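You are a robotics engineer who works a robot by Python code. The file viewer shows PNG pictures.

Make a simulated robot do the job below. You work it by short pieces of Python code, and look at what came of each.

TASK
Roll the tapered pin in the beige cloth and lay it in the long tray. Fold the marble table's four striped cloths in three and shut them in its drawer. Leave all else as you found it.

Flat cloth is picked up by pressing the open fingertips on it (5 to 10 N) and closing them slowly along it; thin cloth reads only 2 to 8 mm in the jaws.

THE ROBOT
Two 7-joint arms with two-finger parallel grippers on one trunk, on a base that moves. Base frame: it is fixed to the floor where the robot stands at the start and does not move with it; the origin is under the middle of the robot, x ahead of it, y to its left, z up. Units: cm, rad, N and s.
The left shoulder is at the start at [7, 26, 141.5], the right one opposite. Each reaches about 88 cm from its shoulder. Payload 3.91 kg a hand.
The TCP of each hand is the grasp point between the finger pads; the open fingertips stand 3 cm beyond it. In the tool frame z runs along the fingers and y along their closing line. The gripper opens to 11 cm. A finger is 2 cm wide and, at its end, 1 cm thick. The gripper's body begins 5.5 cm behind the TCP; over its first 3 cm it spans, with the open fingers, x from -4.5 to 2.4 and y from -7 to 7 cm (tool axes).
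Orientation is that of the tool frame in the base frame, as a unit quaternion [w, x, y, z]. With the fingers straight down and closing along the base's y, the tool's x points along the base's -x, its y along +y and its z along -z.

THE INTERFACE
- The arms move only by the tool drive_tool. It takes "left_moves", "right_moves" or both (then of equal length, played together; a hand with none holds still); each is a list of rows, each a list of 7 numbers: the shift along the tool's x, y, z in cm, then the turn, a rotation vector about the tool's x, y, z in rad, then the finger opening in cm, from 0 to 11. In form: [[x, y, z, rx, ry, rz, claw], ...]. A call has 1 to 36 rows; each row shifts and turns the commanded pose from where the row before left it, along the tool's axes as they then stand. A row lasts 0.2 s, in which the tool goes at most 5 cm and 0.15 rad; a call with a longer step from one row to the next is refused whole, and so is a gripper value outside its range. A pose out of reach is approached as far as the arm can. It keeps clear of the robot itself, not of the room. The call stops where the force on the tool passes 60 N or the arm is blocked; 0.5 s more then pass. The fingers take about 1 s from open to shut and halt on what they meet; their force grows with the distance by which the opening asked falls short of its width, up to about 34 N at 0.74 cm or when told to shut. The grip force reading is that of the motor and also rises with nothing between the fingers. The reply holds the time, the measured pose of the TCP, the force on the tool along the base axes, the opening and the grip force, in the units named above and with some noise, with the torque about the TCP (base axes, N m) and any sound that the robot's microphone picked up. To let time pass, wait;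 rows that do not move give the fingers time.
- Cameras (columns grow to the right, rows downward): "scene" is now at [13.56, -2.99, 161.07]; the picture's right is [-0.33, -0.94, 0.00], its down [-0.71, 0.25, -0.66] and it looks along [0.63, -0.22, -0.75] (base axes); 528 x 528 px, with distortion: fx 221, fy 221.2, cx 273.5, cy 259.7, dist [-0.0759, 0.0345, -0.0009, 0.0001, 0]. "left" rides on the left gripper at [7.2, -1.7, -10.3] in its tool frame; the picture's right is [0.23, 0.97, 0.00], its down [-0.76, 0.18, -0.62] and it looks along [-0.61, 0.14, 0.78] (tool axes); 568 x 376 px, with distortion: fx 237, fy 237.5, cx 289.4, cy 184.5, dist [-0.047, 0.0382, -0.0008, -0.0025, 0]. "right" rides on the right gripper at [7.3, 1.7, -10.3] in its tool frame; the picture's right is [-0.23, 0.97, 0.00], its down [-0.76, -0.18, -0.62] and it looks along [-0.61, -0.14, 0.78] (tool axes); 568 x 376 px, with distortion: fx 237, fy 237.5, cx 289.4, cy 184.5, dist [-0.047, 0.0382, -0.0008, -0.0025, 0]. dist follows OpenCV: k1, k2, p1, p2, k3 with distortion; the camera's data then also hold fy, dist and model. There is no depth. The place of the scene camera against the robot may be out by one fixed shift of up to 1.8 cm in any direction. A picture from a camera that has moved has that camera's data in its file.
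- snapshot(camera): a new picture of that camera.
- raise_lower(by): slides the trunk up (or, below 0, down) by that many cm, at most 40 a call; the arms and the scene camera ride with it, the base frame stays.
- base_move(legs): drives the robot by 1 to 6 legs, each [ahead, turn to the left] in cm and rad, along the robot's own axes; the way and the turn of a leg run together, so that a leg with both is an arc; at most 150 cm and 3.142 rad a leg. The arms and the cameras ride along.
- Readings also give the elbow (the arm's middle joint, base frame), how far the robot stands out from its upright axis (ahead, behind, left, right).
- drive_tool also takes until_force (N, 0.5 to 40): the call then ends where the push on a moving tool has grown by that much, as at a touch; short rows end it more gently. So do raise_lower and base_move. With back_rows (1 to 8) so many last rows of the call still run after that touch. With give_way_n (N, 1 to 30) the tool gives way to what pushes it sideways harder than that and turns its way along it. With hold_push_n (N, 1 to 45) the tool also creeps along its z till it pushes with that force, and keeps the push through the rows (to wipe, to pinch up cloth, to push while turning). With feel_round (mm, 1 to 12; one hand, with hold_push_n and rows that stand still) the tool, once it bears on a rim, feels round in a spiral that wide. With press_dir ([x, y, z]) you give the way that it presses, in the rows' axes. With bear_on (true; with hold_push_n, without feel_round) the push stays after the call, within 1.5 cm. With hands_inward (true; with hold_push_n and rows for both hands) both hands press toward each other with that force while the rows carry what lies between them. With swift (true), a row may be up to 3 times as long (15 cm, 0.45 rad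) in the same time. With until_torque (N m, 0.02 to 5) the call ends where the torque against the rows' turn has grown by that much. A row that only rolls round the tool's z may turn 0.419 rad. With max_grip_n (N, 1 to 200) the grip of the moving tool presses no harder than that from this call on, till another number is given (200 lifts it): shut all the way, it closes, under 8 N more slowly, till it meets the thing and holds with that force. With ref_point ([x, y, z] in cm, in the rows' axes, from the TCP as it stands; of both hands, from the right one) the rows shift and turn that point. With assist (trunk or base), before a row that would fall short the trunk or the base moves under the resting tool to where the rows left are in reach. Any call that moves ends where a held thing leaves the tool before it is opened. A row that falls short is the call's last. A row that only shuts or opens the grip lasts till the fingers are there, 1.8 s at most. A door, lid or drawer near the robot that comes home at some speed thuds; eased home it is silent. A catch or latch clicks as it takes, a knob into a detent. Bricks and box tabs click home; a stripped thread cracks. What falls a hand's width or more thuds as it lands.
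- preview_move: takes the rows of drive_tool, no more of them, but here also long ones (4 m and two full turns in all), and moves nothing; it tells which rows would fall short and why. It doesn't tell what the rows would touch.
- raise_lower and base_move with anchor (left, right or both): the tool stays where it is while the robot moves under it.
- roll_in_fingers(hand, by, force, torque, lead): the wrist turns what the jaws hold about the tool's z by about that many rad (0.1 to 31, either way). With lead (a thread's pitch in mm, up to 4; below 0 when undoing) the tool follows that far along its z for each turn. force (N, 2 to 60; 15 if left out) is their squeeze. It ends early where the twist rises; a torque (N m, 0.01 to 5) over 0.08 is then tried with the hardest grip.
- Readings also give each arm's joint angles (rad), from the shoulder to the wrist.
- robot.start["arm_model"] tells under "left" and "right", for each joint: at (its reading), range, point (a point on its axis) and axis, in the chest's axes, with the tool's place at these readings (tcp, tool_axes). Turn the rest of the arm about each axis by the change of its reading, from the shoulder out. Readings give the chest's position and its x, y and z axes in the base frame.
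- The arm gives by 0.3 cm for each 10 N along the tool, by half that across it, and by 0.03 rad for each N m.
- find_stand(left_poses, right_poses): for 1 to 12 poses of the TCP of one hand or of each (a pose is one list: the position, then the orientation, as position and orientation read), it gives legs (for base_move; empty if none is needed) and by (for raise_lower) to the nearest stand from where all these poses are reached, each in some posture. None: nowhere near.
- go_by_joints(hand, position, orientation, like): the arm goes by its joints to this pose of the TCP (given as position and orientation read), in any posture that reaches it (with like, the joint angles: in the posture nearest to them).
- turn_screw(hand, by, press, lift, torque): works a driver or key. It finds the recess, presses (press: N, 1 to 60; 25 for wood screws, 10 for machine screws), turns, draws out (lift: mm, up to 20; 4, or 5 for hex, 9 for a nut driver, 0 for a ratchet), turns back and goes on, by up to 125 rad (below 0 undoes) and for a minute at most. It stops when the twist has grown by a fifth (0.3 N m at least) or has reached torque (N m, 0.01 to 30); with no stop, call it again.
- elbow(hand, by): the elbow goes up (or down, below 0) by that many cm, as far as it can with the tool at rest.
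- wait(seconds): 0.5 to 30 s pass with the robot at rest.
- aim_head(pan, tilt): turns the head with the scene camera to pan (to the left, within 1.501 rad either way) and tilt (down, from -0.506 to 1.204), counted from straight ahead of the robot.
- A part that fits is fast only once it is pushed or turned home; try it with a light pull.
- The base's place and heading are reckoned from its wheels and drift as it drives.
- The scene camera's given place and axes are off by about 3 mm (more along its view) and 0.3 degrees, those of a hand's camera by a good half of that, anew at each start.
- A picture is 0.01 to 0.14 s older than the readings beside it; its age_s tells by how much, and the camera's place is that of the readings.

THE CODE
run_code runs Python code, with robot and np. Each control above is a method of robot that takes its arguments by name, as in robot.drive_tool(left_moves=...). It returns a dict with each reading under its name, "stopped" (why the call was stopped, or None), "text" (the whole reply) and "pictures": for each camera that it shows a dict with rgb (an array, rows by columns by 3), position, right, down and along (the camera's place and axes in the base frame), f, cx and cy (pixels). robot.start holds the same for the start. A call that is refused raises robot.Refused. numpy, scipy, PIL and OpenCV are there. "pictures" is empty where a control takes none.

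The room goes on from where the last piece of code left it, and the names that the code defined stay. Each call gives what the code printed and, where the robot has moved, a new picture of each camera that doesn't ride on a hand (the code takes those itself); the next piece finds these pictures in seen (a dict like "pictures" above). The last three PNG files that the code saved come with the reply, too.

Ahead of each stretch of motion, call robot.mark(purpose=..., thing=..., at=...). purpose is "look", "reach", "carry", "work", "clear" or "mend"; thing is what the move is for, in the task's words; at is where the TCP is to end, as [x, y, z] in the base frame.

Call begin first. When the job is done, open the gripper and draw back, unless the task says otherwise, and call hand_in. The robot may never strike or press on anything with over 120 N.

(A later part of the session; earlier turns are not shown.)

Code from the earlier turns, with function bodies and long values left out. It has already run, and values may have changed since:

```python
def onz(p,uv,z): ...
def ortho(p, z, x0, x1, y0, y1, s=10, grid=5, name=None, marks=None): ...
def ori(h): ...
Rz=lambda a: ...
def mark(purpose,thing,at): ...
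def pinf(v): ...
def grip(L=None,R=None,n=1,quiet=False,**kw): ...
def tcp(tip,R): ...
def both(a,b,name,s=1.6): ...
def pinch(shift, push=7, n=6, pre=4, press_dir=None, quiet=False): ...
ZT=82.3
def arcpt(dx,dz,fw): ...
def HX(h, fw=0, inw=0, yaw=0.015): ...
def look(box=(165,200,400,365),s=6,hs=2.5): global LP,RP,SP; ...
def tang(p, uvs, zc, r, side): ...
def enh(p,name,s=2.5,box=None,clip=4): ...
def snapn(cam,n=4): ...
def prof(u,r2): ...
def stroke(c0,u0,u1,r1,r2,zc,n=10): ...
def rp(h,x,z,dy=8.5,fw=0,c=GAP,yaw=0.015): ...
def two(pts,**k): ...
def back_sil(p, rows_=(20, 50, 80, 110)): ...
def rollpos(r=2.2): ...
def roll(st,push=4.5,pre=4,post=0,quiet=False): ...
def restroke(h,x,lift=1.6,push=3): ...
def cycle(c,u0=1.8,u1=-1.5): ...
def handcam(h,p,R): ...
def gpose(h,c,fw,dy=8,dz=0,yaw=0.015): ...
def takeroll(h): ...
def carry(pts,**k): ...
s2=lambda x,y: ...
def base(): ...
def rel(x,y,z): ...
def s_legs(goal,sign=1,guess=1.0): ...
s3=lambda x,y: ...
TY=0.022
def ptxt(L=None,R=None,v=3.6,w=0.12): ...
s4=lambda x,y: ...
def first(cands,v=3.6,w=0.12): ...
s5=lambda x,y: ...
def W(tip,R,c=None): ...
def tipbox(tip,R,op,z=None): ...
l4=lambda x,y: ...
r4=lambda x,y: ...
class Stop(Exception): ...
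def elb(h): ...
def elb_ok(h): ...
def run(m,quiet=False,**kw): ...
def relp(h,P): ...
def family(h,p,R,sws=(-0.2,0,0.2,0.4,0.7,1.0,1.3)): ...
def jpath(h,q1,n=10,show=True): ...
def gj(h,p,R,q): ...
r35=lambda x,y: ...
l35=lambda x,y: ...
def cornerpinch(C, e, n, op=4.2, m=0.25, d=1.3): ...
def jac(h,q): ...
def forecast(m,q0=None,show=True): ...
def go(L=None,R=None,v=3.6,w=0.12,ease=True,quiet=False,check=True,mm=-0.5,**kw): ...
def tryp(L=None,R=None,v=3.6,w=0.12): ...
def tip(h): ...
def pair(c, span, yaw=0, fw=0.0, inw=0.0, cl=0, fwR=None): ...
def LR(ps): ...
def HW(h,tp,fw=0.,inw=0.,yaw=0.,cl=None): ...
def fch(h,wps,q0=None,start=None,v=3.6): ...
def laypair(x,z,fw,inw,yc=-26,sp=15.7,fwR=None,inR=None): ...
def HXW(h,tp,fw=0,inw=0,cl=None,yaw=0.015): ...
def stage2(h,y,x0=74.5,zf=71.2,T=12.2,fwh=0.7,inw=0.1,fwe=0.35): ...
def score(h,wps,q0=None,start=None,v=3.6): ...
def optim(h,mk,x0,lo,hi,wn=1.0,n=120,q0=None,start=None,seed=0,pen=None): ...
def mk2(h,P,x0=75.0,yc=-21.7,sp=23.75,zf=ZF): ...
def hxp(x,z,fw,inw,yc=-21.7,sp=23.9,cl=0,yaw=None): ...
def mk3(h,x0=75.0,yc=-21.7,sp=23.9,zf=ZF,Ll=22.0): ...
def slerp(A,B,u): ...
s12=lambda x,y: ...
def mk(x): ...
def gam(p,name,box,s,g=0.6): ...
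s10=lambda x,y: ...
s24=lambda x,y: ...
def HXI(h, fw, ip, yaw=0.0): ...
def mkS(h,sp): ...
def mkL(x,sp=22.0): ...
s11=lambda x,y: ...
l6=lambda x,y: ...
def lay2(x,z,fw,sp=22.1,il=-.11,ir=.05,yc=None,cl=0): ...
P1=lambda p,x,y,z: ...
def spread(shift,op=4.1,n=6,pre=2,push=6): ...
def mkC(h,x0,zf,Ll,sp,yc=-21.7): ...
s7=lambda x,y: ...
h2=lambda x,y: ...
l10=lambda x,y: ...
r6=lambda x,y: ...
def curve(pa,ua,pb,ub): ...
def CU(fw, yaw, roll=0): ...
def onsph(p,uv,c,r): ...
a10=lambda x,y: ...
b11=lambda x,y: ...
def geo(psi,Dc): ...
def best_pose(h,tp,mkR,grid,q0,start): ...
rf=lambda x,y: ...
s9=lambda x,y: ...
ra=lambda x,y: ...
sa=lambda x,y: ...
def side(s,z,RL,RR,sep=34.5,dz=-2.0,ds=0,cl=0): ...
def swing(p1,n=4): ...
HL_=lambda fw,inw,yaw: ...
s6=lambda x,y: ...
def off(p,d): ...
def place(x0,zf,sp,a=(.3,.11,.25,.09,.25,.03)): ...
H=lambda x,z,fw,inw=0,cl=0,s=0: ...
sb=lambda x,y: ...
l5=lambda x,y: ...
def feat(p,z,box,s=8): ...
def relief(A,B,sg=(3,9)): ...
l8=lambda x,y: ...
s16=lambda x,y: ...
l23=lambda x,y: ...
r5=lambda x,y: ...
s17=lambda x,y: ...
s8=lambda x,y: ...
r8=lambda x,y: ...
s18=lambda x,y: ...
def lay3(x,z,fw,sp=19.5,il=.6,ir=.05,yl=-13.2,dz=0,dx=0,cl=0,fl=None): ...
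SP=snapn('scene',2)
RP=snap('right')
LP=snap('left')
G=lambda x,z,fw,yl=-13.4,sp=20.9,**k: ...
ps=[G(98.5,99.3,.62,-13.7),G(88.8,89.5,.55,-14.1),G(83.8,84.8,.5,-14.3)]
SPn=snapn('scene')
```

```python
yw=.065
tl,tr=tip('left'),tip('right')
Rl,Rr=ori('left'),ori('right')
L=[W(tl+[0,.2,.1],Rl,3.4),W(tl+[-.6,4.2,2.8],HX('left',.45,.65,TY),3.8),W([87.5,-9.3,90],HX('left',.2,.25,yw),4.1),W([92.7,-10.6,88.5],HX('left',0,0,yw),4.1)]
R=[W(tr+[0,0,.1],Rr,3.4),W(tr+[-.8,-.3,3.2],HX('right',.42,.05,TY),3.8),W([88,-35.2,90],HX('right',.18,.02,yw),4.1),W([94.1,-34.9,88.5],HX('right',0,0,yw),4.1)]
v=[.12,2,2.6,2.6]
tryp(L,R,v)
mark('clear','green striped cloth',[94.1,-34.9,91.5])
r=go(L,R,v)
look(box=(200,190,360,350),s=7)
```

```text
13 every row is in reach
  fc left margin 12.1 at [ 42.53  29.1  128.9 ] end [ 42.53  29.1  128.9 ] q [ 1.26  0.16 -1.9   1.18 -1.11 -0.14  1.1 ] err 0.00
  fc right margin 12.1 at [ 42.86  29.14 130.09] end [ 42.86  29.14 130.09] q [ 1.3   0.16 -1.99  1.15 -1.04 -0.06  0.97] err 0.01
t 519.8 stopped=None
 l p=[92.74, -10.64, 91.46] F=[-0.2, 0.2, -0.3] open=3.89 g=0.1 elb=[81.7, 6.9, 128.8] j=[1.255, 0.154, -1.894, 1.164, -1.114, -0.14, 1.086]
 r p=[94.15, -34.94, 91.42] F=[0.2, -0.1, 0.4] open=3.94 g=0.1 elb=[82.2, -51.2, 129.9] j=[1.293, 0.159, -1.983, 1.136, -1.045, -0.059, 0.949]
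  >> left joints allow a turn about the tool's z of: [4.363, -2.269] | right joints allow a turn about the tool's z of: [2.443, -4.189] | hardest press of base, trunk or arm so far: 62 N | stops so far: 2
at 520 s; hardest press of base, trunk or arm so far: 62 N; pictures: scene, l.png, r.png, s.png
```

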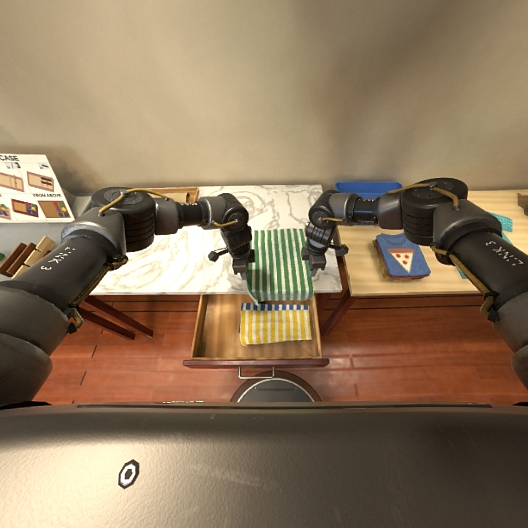

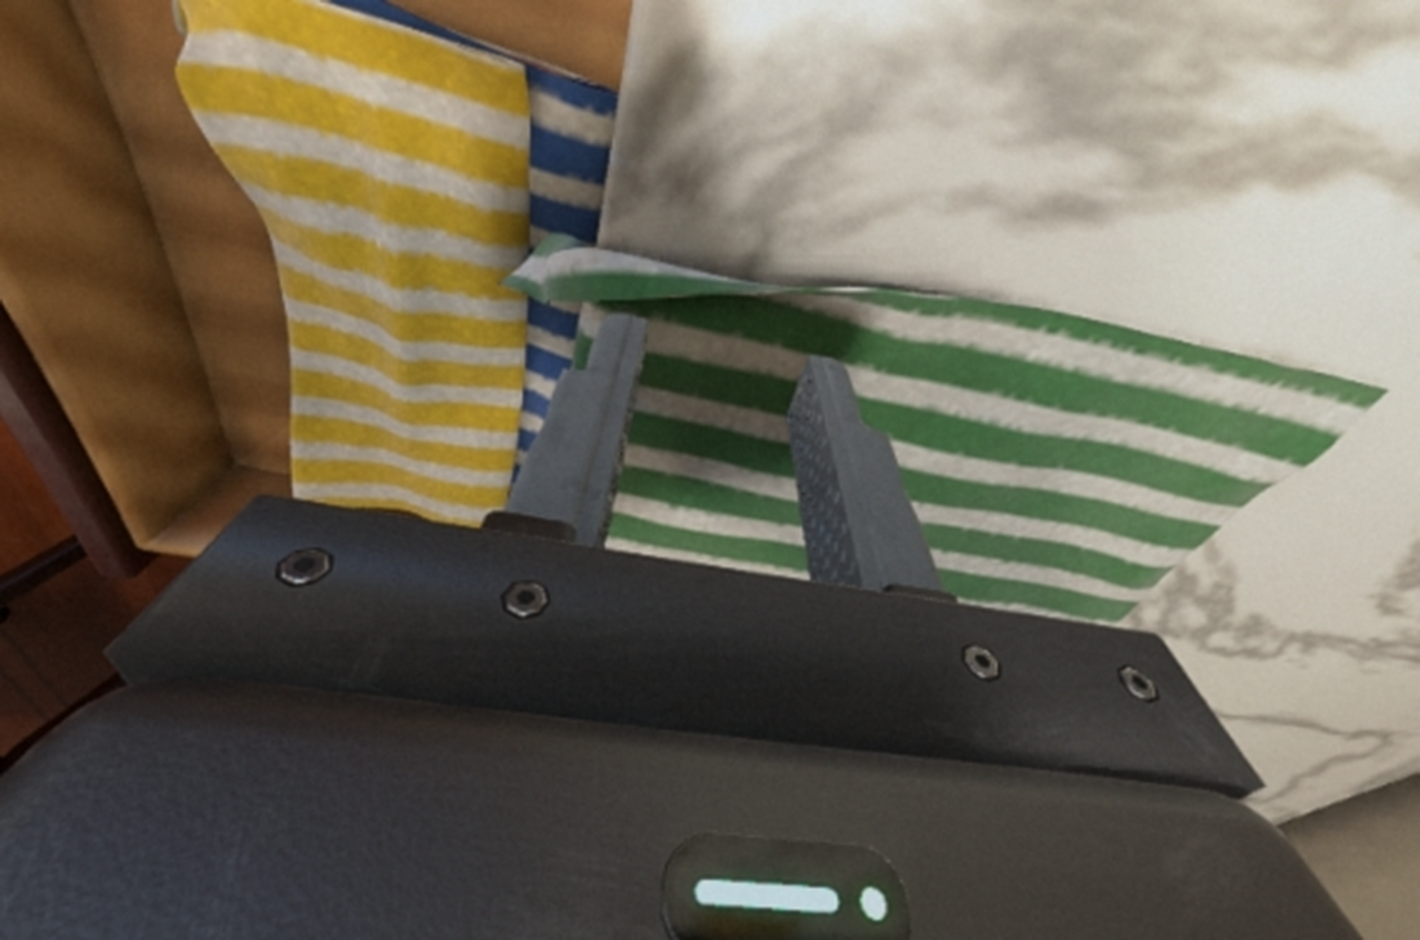

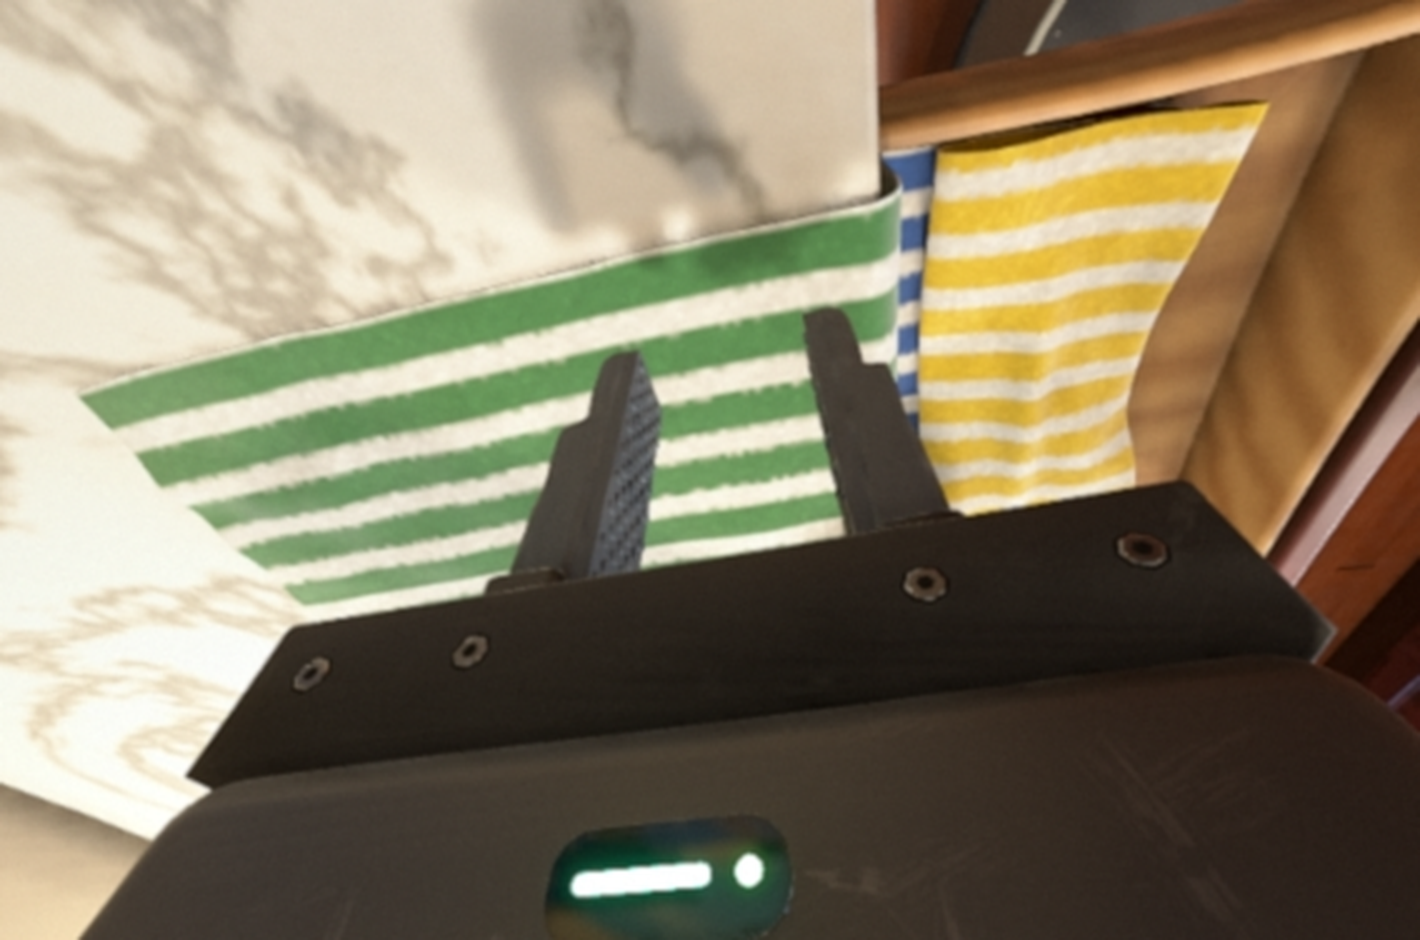

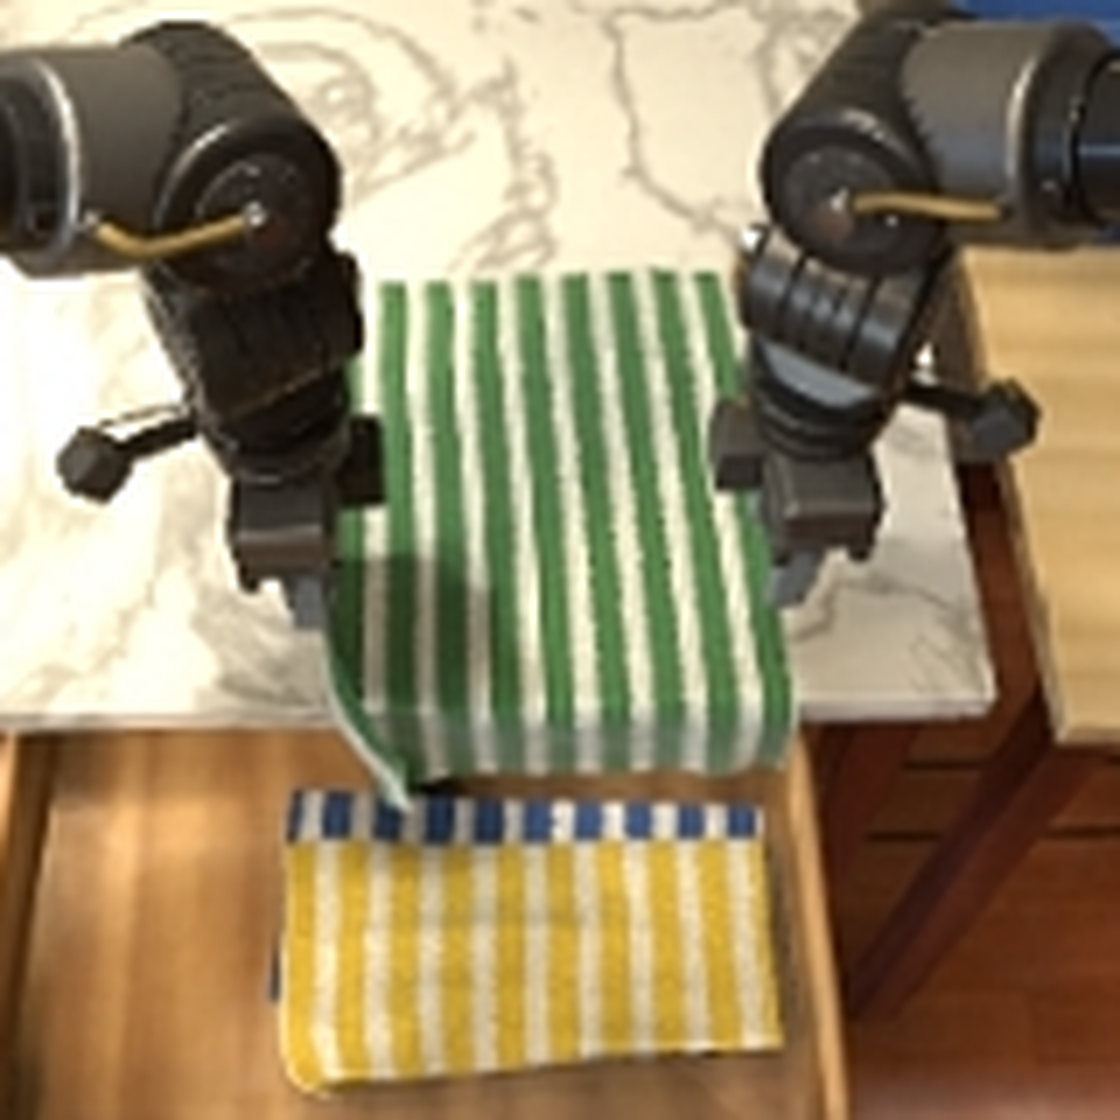

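```python
LP=snapn('left');RP=snapn('right');SP=snapn('scene')
ortho(LP,ZT+.1,78,125,-30,0,s=22,name='o.png');ortho(RP,ZT+.1,78,125,-45,-15,s=22,name='o2.png')
gam(LP,'l.png',(180,70,420,170),6,.7)
```

```text
at 520 s; hardest press of base, trunk or arm so far: 62 N; pictures: o.png, o2.png, l.png
```

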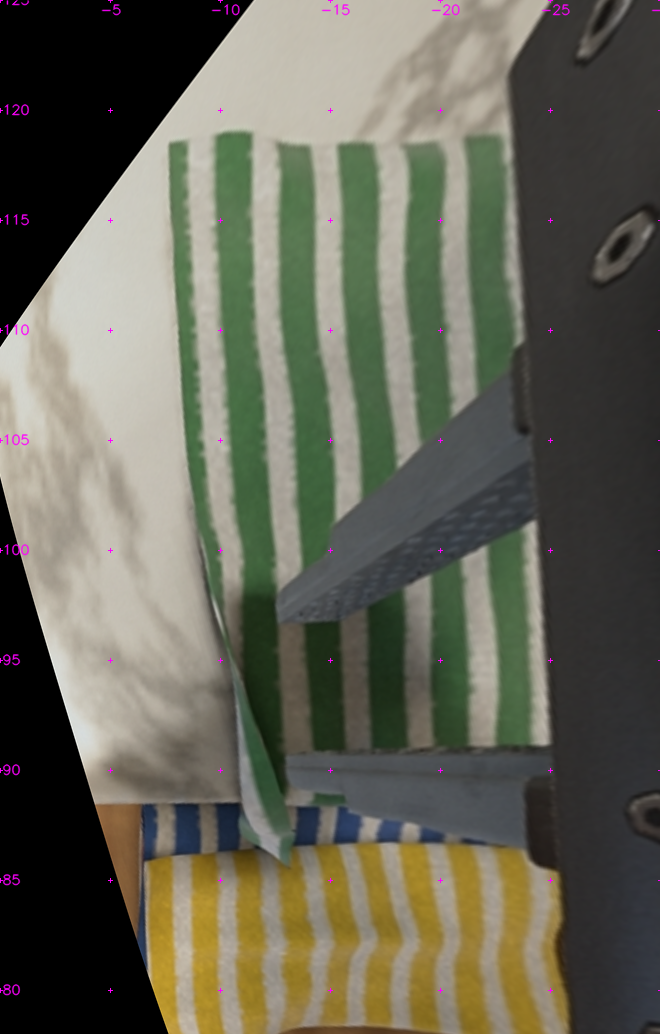

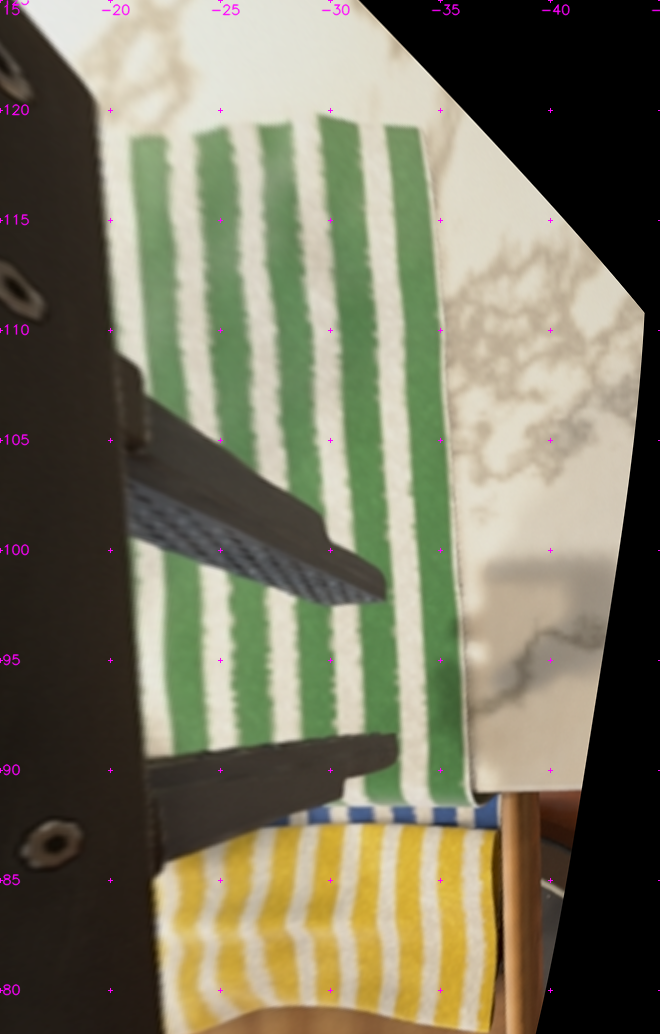

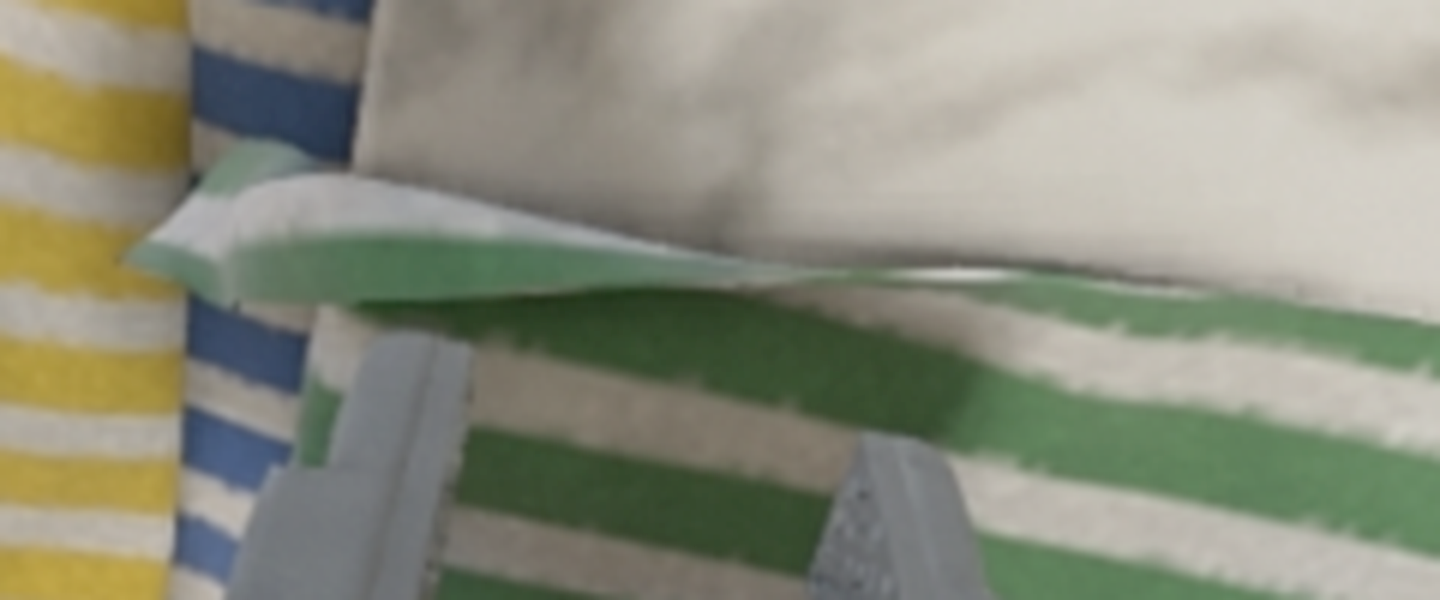

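```python
yw=.045
Hl=HX('left',0,0,yw);Hr=HX('right',0,0,yw)
L=[W([92.9,-13.6,86.2],Hl,4.1),W([93,-13.8,83.0],Hl,4.1),W([93,-12.6,82.8],Hl,4.1),W([93,-10.25,82.75],Hl,4.1),W([93,-10.25,82.5],Hl,4.1)]
R=[W([93.9,-34.8,85.5],Hr,4.1),W([93.85,-34.8,82.42],Hr,4.1),W([93.85,-34.8,82.38],Hr,4.1),W([93.85,-34.8,82.38],Hr,4.1),W([93.85,-34.8,82.38],Hr,4.1)]
v=[2,1.4,.9,.8,.3]
tryp(L,R,v)
mark('reach','green striped cloth',[93,-10.25,85.5])
r=go(L,R,v)
look(box=(200,190,360,350),s=7)
```

```text
11 every row is in reach
  fc left margin 6.4 at [ 40.95  23.38 125.16] end [ 41.05  26.59 125.15] q [ 1.16  0.09 -1.96  0.95 -0.99 -0.1   0.96] err 0.01
  fc right margin 9.4 at [ 41.29  26.43 125.73] end [ 41.29  26.43 125.73] q [ 1.18  0.09 -2.03  0.93 -0.95 -0.04  0.88] err 0.01
t 522.4 stopped=None
 l p=[93.07, -10.21, 85.46] F=[0.0, 0.0, -0.1] open=3.89 g=0.0 elb=[80.4, 4.6, 125.3] j=[1.164, 0.091, -1.979, 0.958, -0.981, -0.096, 0.976]
 r p=[93.85, -34.83, 85.34] F=[0.4, 0.1, 0.5] open=3.94 g=0.0 elb=[80.6, -48.7, 125.6] j=[1.176, 0.093, -2.019, 0.935, -0.956, -0.054, 0.874]
  >> left joints allow a turn about the tool's z of: [4.363, -4.712] | right joints allow a turn about the tool's z of: [4.887, -4.189] | hardest press of base, trunk or arm so far: 62 N | stops so far: 2
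at 523 s; hardest press of base, trunk or arm so far: 62 N; pictures: scene, l.png, r.png, s.png
```

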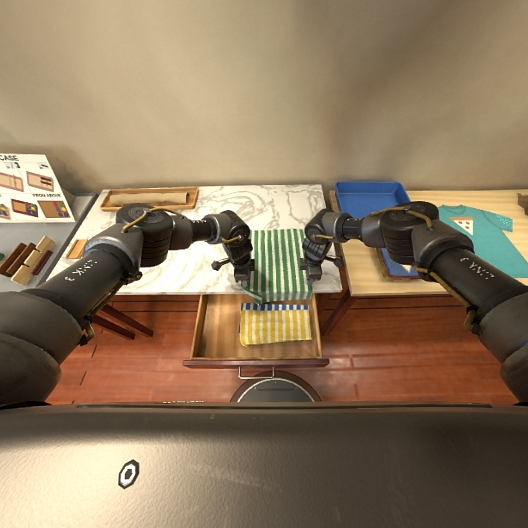

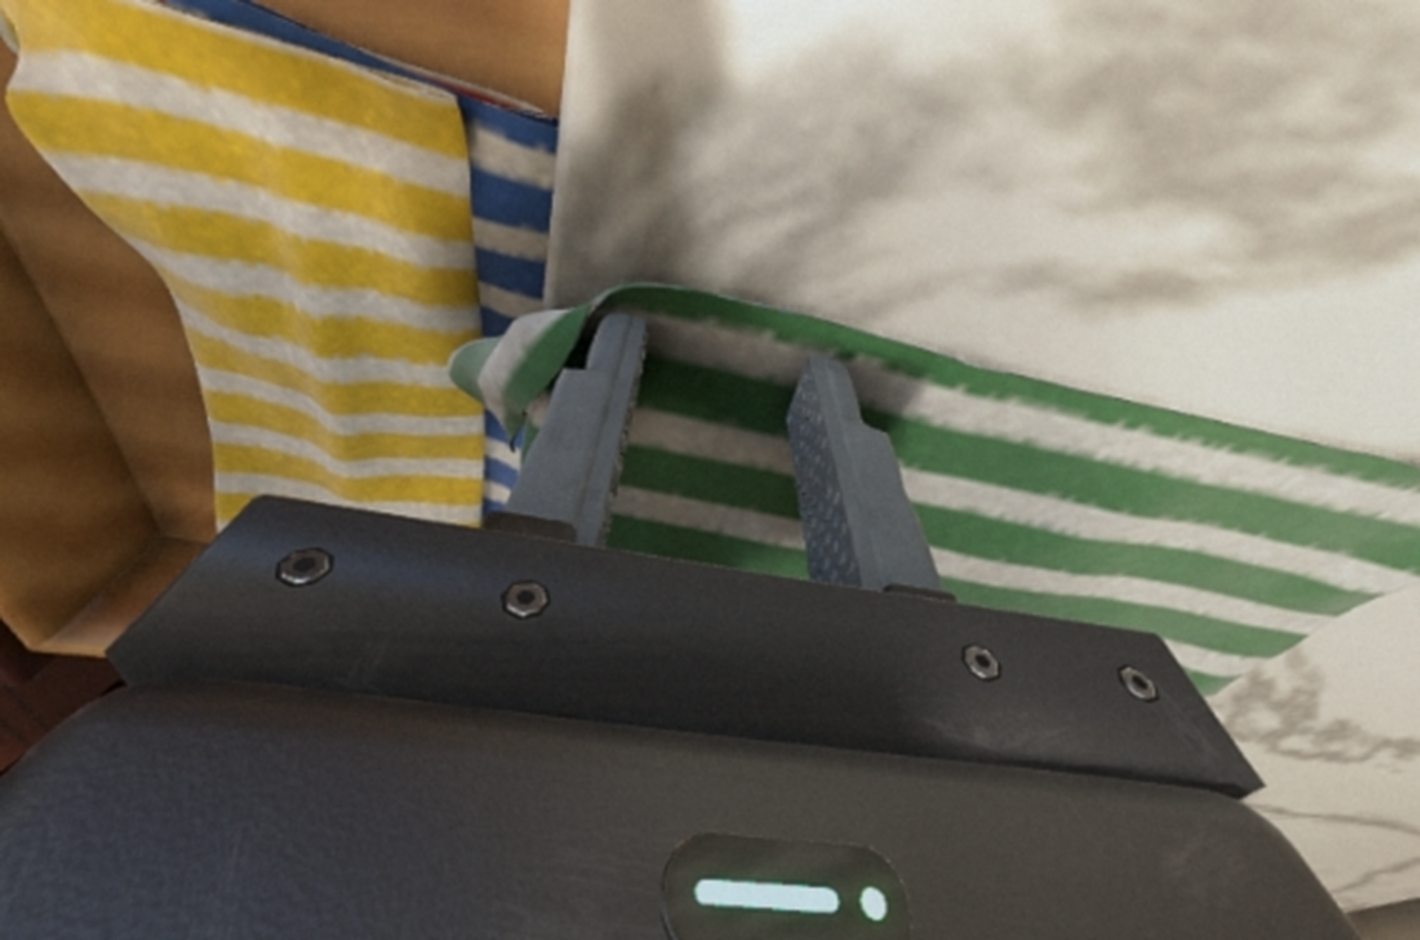

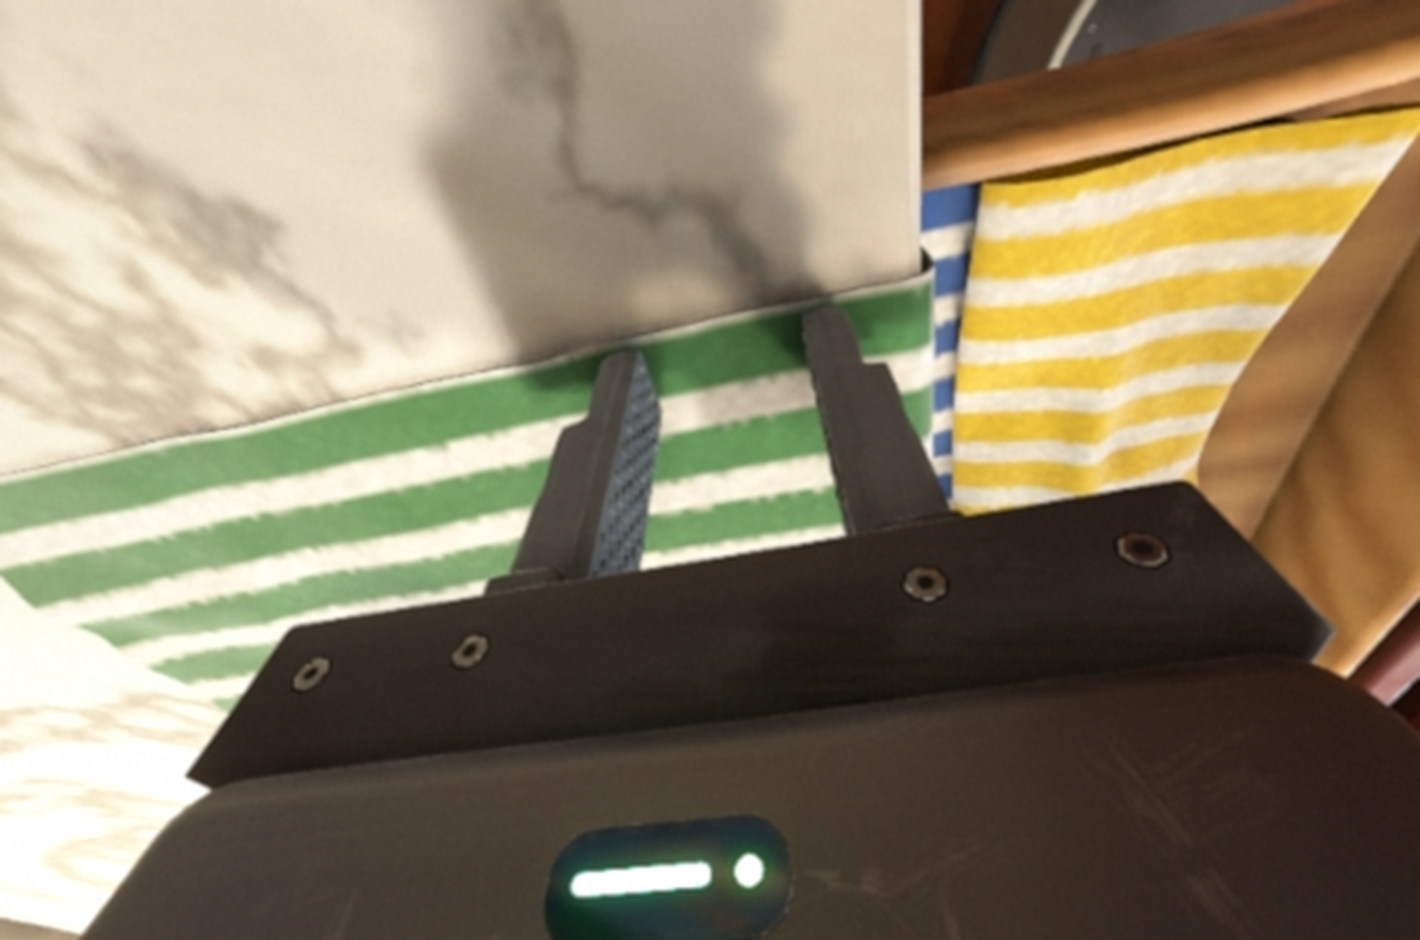

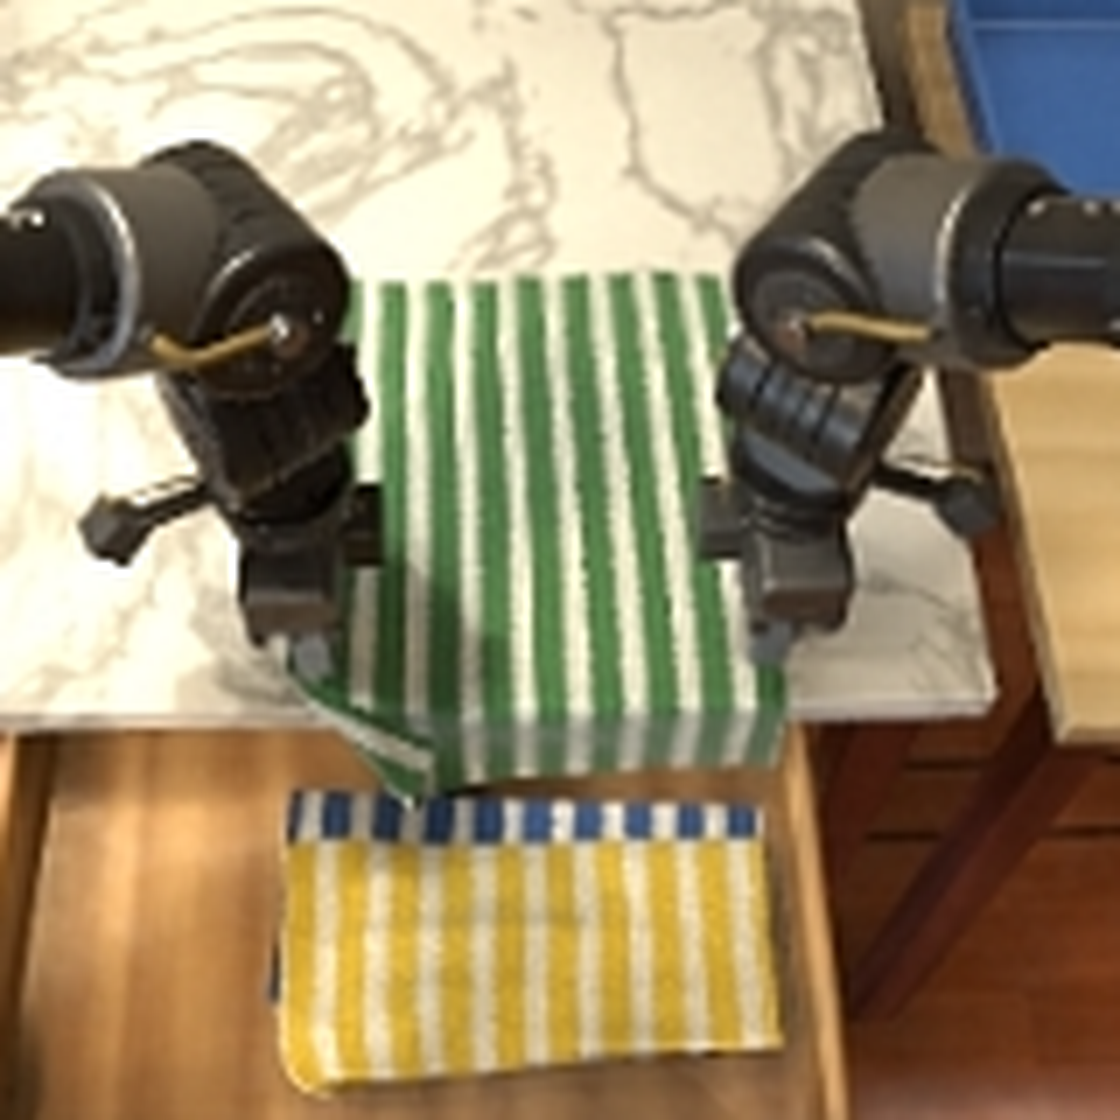

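```python
u=Rz(.045)@np.array([1.,0,0])
mark('work','green striped cloth',[94,-10.2,85.3])
r=pinch({'left':u,'right':u},n=7,pre=3)
look(box=(200,190,360,350),s=7)
print(tip('left'),tip('right'))
```

```text
t 525.5 stopped=None
 l p=[93.89, -10.25, 85.13] F=[-1.4, -0.1, 6.7] open=0.23 g=34.4 elb=[80.3, 3.3, 125.0] j=[1.155, 0.056, -1.99, 0.866, -0.976, -0.051, 0.929]
 r p=[94.77, -34.75, 85.16] F=[-1.4, 0.3, 7.4] open=0.26 g=34.3 elb=[80.5, -47.4, 125.3] j=[1.169, 0.059, -2.03, 0.846, -0.951, -0.012, 0.836]
  >> left joints allow a turn about the tool's z of: [4.363, -4.712] | right joints allow a turn about the tool's z of: [4.887, -4.189] | hardest press of base, trunk or arm so far: 62 N | stops so far: 2
[ 93.89 -10.26  82.13] [ 94.78 -34.75  82.16]
at 526 s; hardest press of base, trunk or arm so far: 62 N; pictures: scene, l.png, r.png, s.png
```

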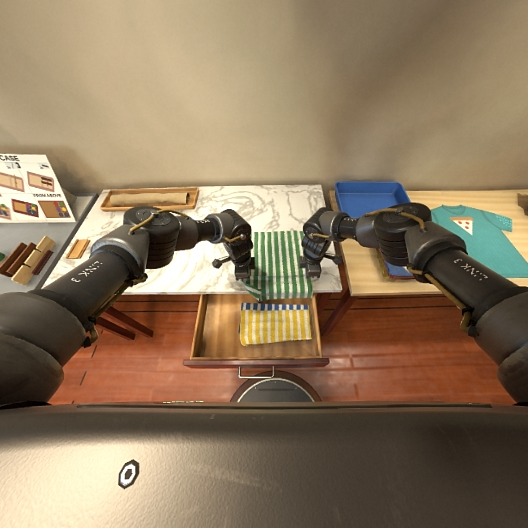

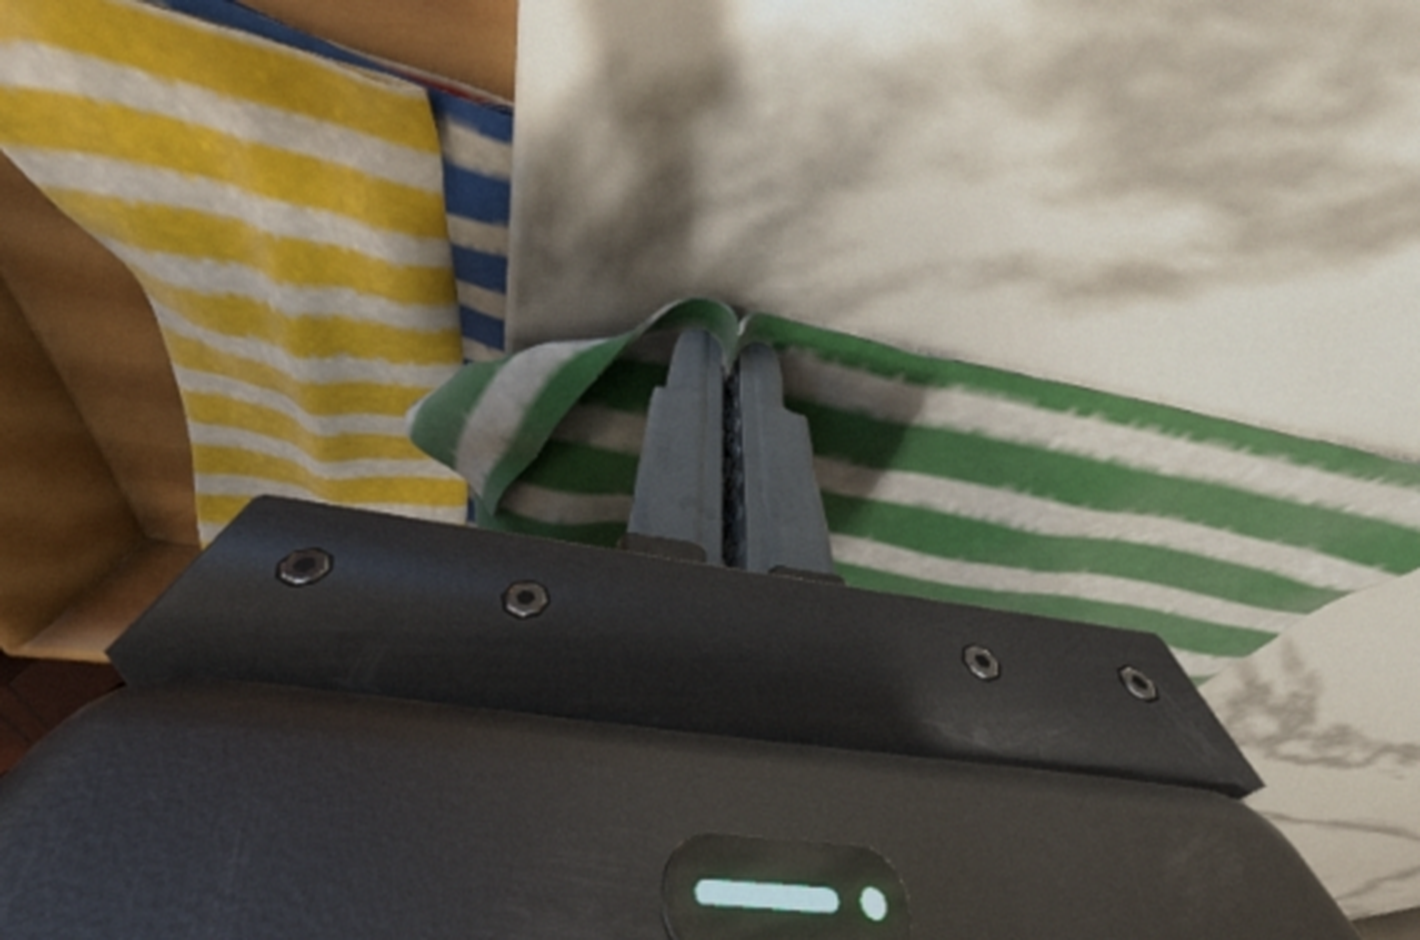

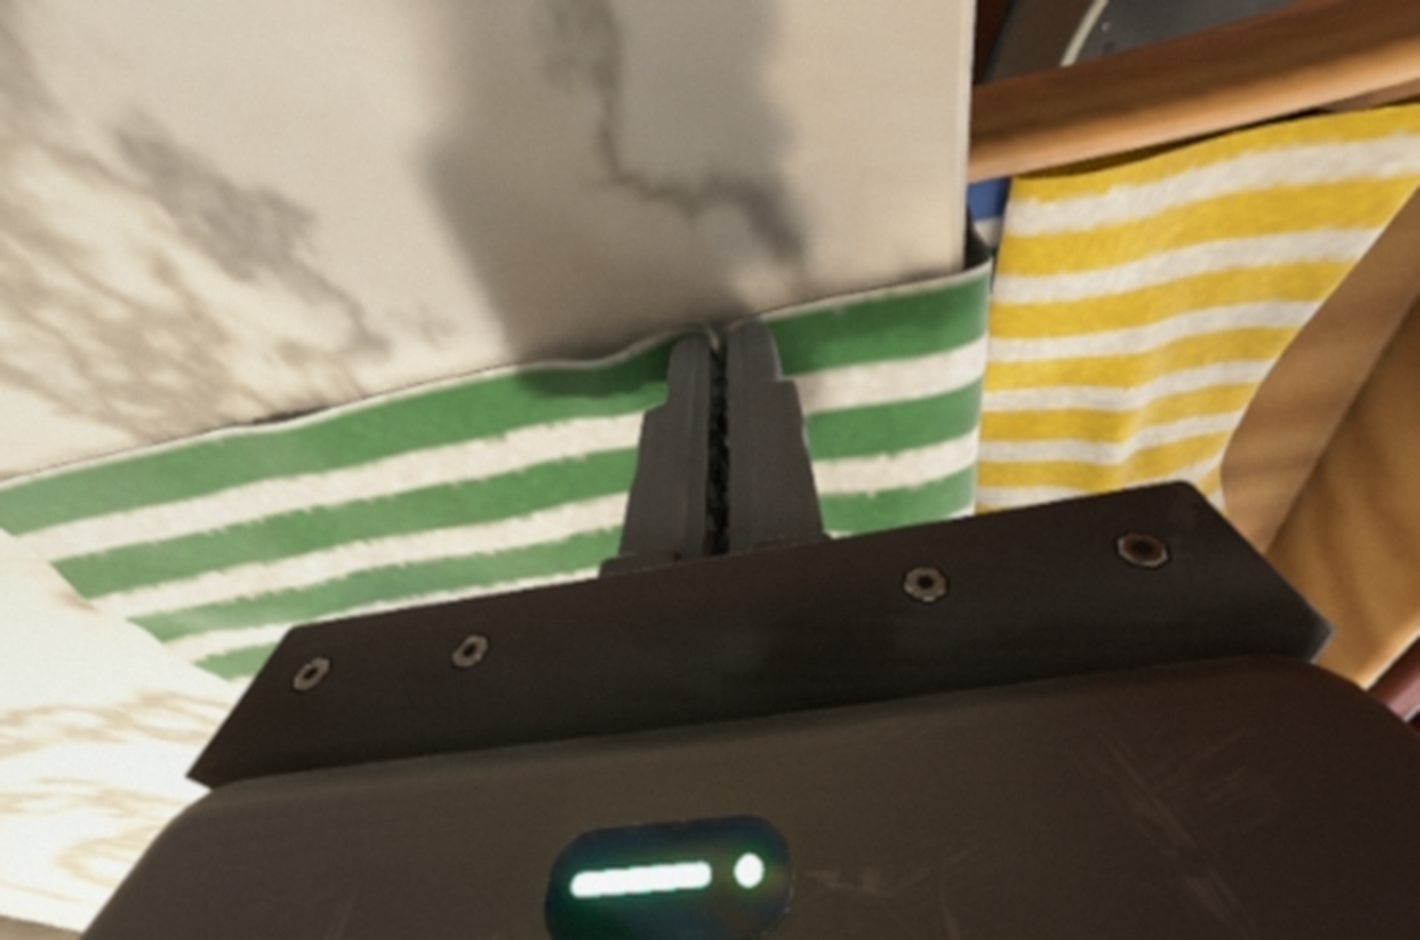

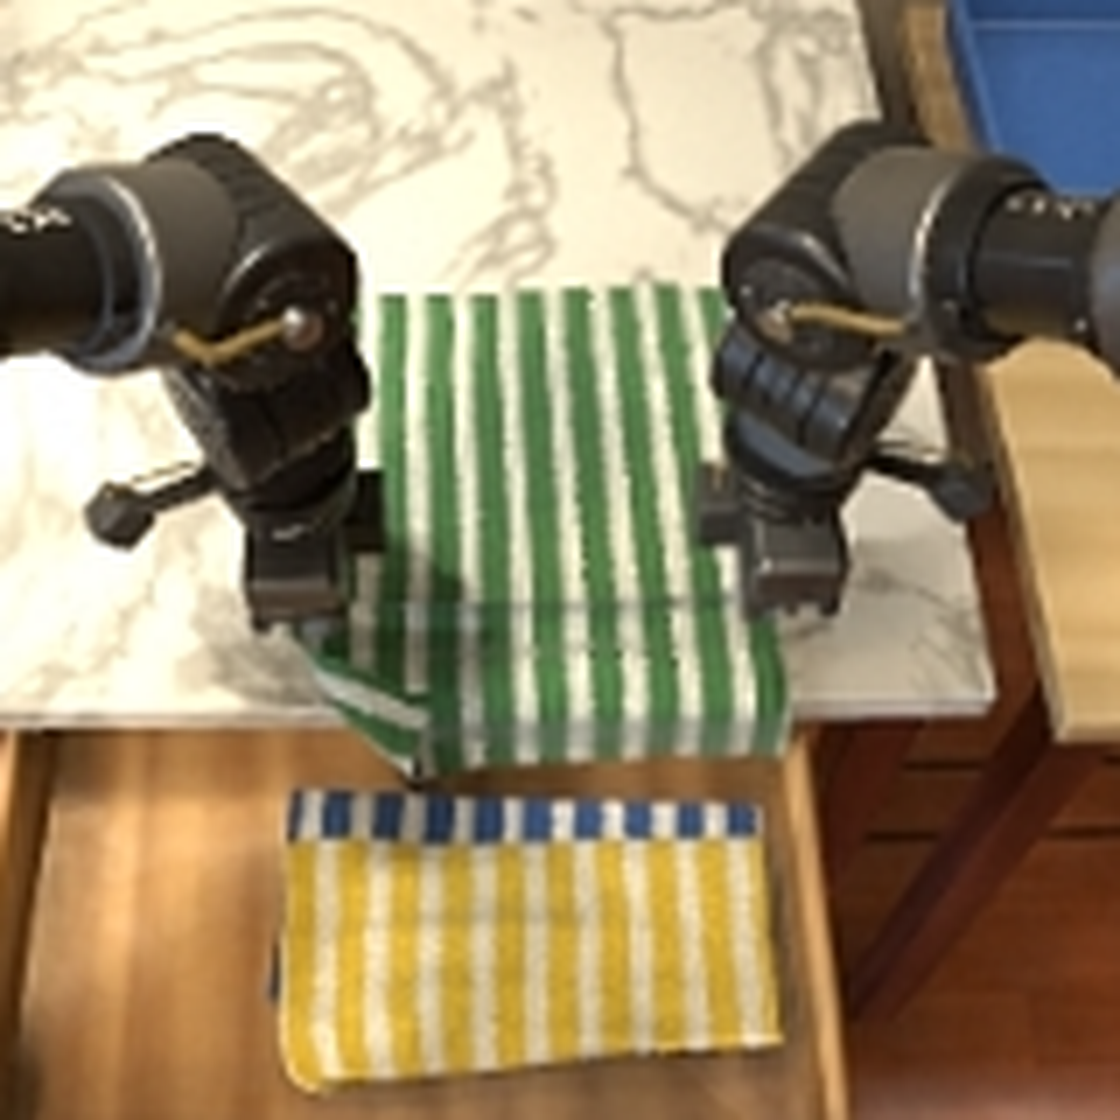

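```python
zf=74.2;sp=24.7
H=lambda x,z,fw,inw=0,cl=0,s=0,yc=-21.9,yaw=0:hxp(x,z,fw,inw,yc=yc,sp=sp+s,yaw=yaw,cl=cl)
ps=[H(94.2,85,.03,0,s=-.15,yc=-22.5,yaw=.036),H(93,93,.2,.05,yc=-22.3,yaw=.025),H(88,zf+26.5,.36,.1,yc=-22,yaw=.01)]
v=[1.5,2.6,2.8]
tryp(**LR(ps),v=v)
mark('work','green striped cloth',[87,-34.6,103.5])
r=go(**LR(ps),v=v,max_grip_n=200)
look(box=(200,190,360,350),s=7)
```

```text
10 every row is in reach
  fc left margin 8.8 at [ 41.01  25.8  125.36] end [ 42.36  37.43 135.58] q [ 1.43  0.38 -1.88  2.01 -1.19 -0.63  1.55] err 0.00
  fc right margin 8.9 at [ 41.15  25.94 125.74] end [ 42.26  37.69 135.92] q [ 1.44  0.39 -1.9   2.   -1.16 -0.62  1.52] err 0.00
t 528.1 stopped=None
 l p=[86.92, -9.39, 103.19] F=[-0.1, -0.7, -0.4] open=0.23 g=34.2 elb=[81.7, 15.5, 135.4] j=[1.429, 0.384, -1.888, 2.005, -1.183, -0.637, 1.546]
 r p=[87.24, -34.62, 103.19] F=[1.0, 0.6, -0.2] open=0.23 g=33.4 elb=[81.7, -59.7, 135.4] j=[1.428, 0.391, -1.883, 1.995, -1.168, -0.625, 1.506]
  >> left joints allow a turn about the tool's z of: [4.712, -1.396] | right joints allow a turn about the tool's z of: [1.571, -4.712] | hardest press of base, trunk or arm so far: 62 N | stops so far: 2
at 530 s; hardest press of base, trunk or arm so far: 62 N; pictures: scene, l.png, r.png, s.png
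```

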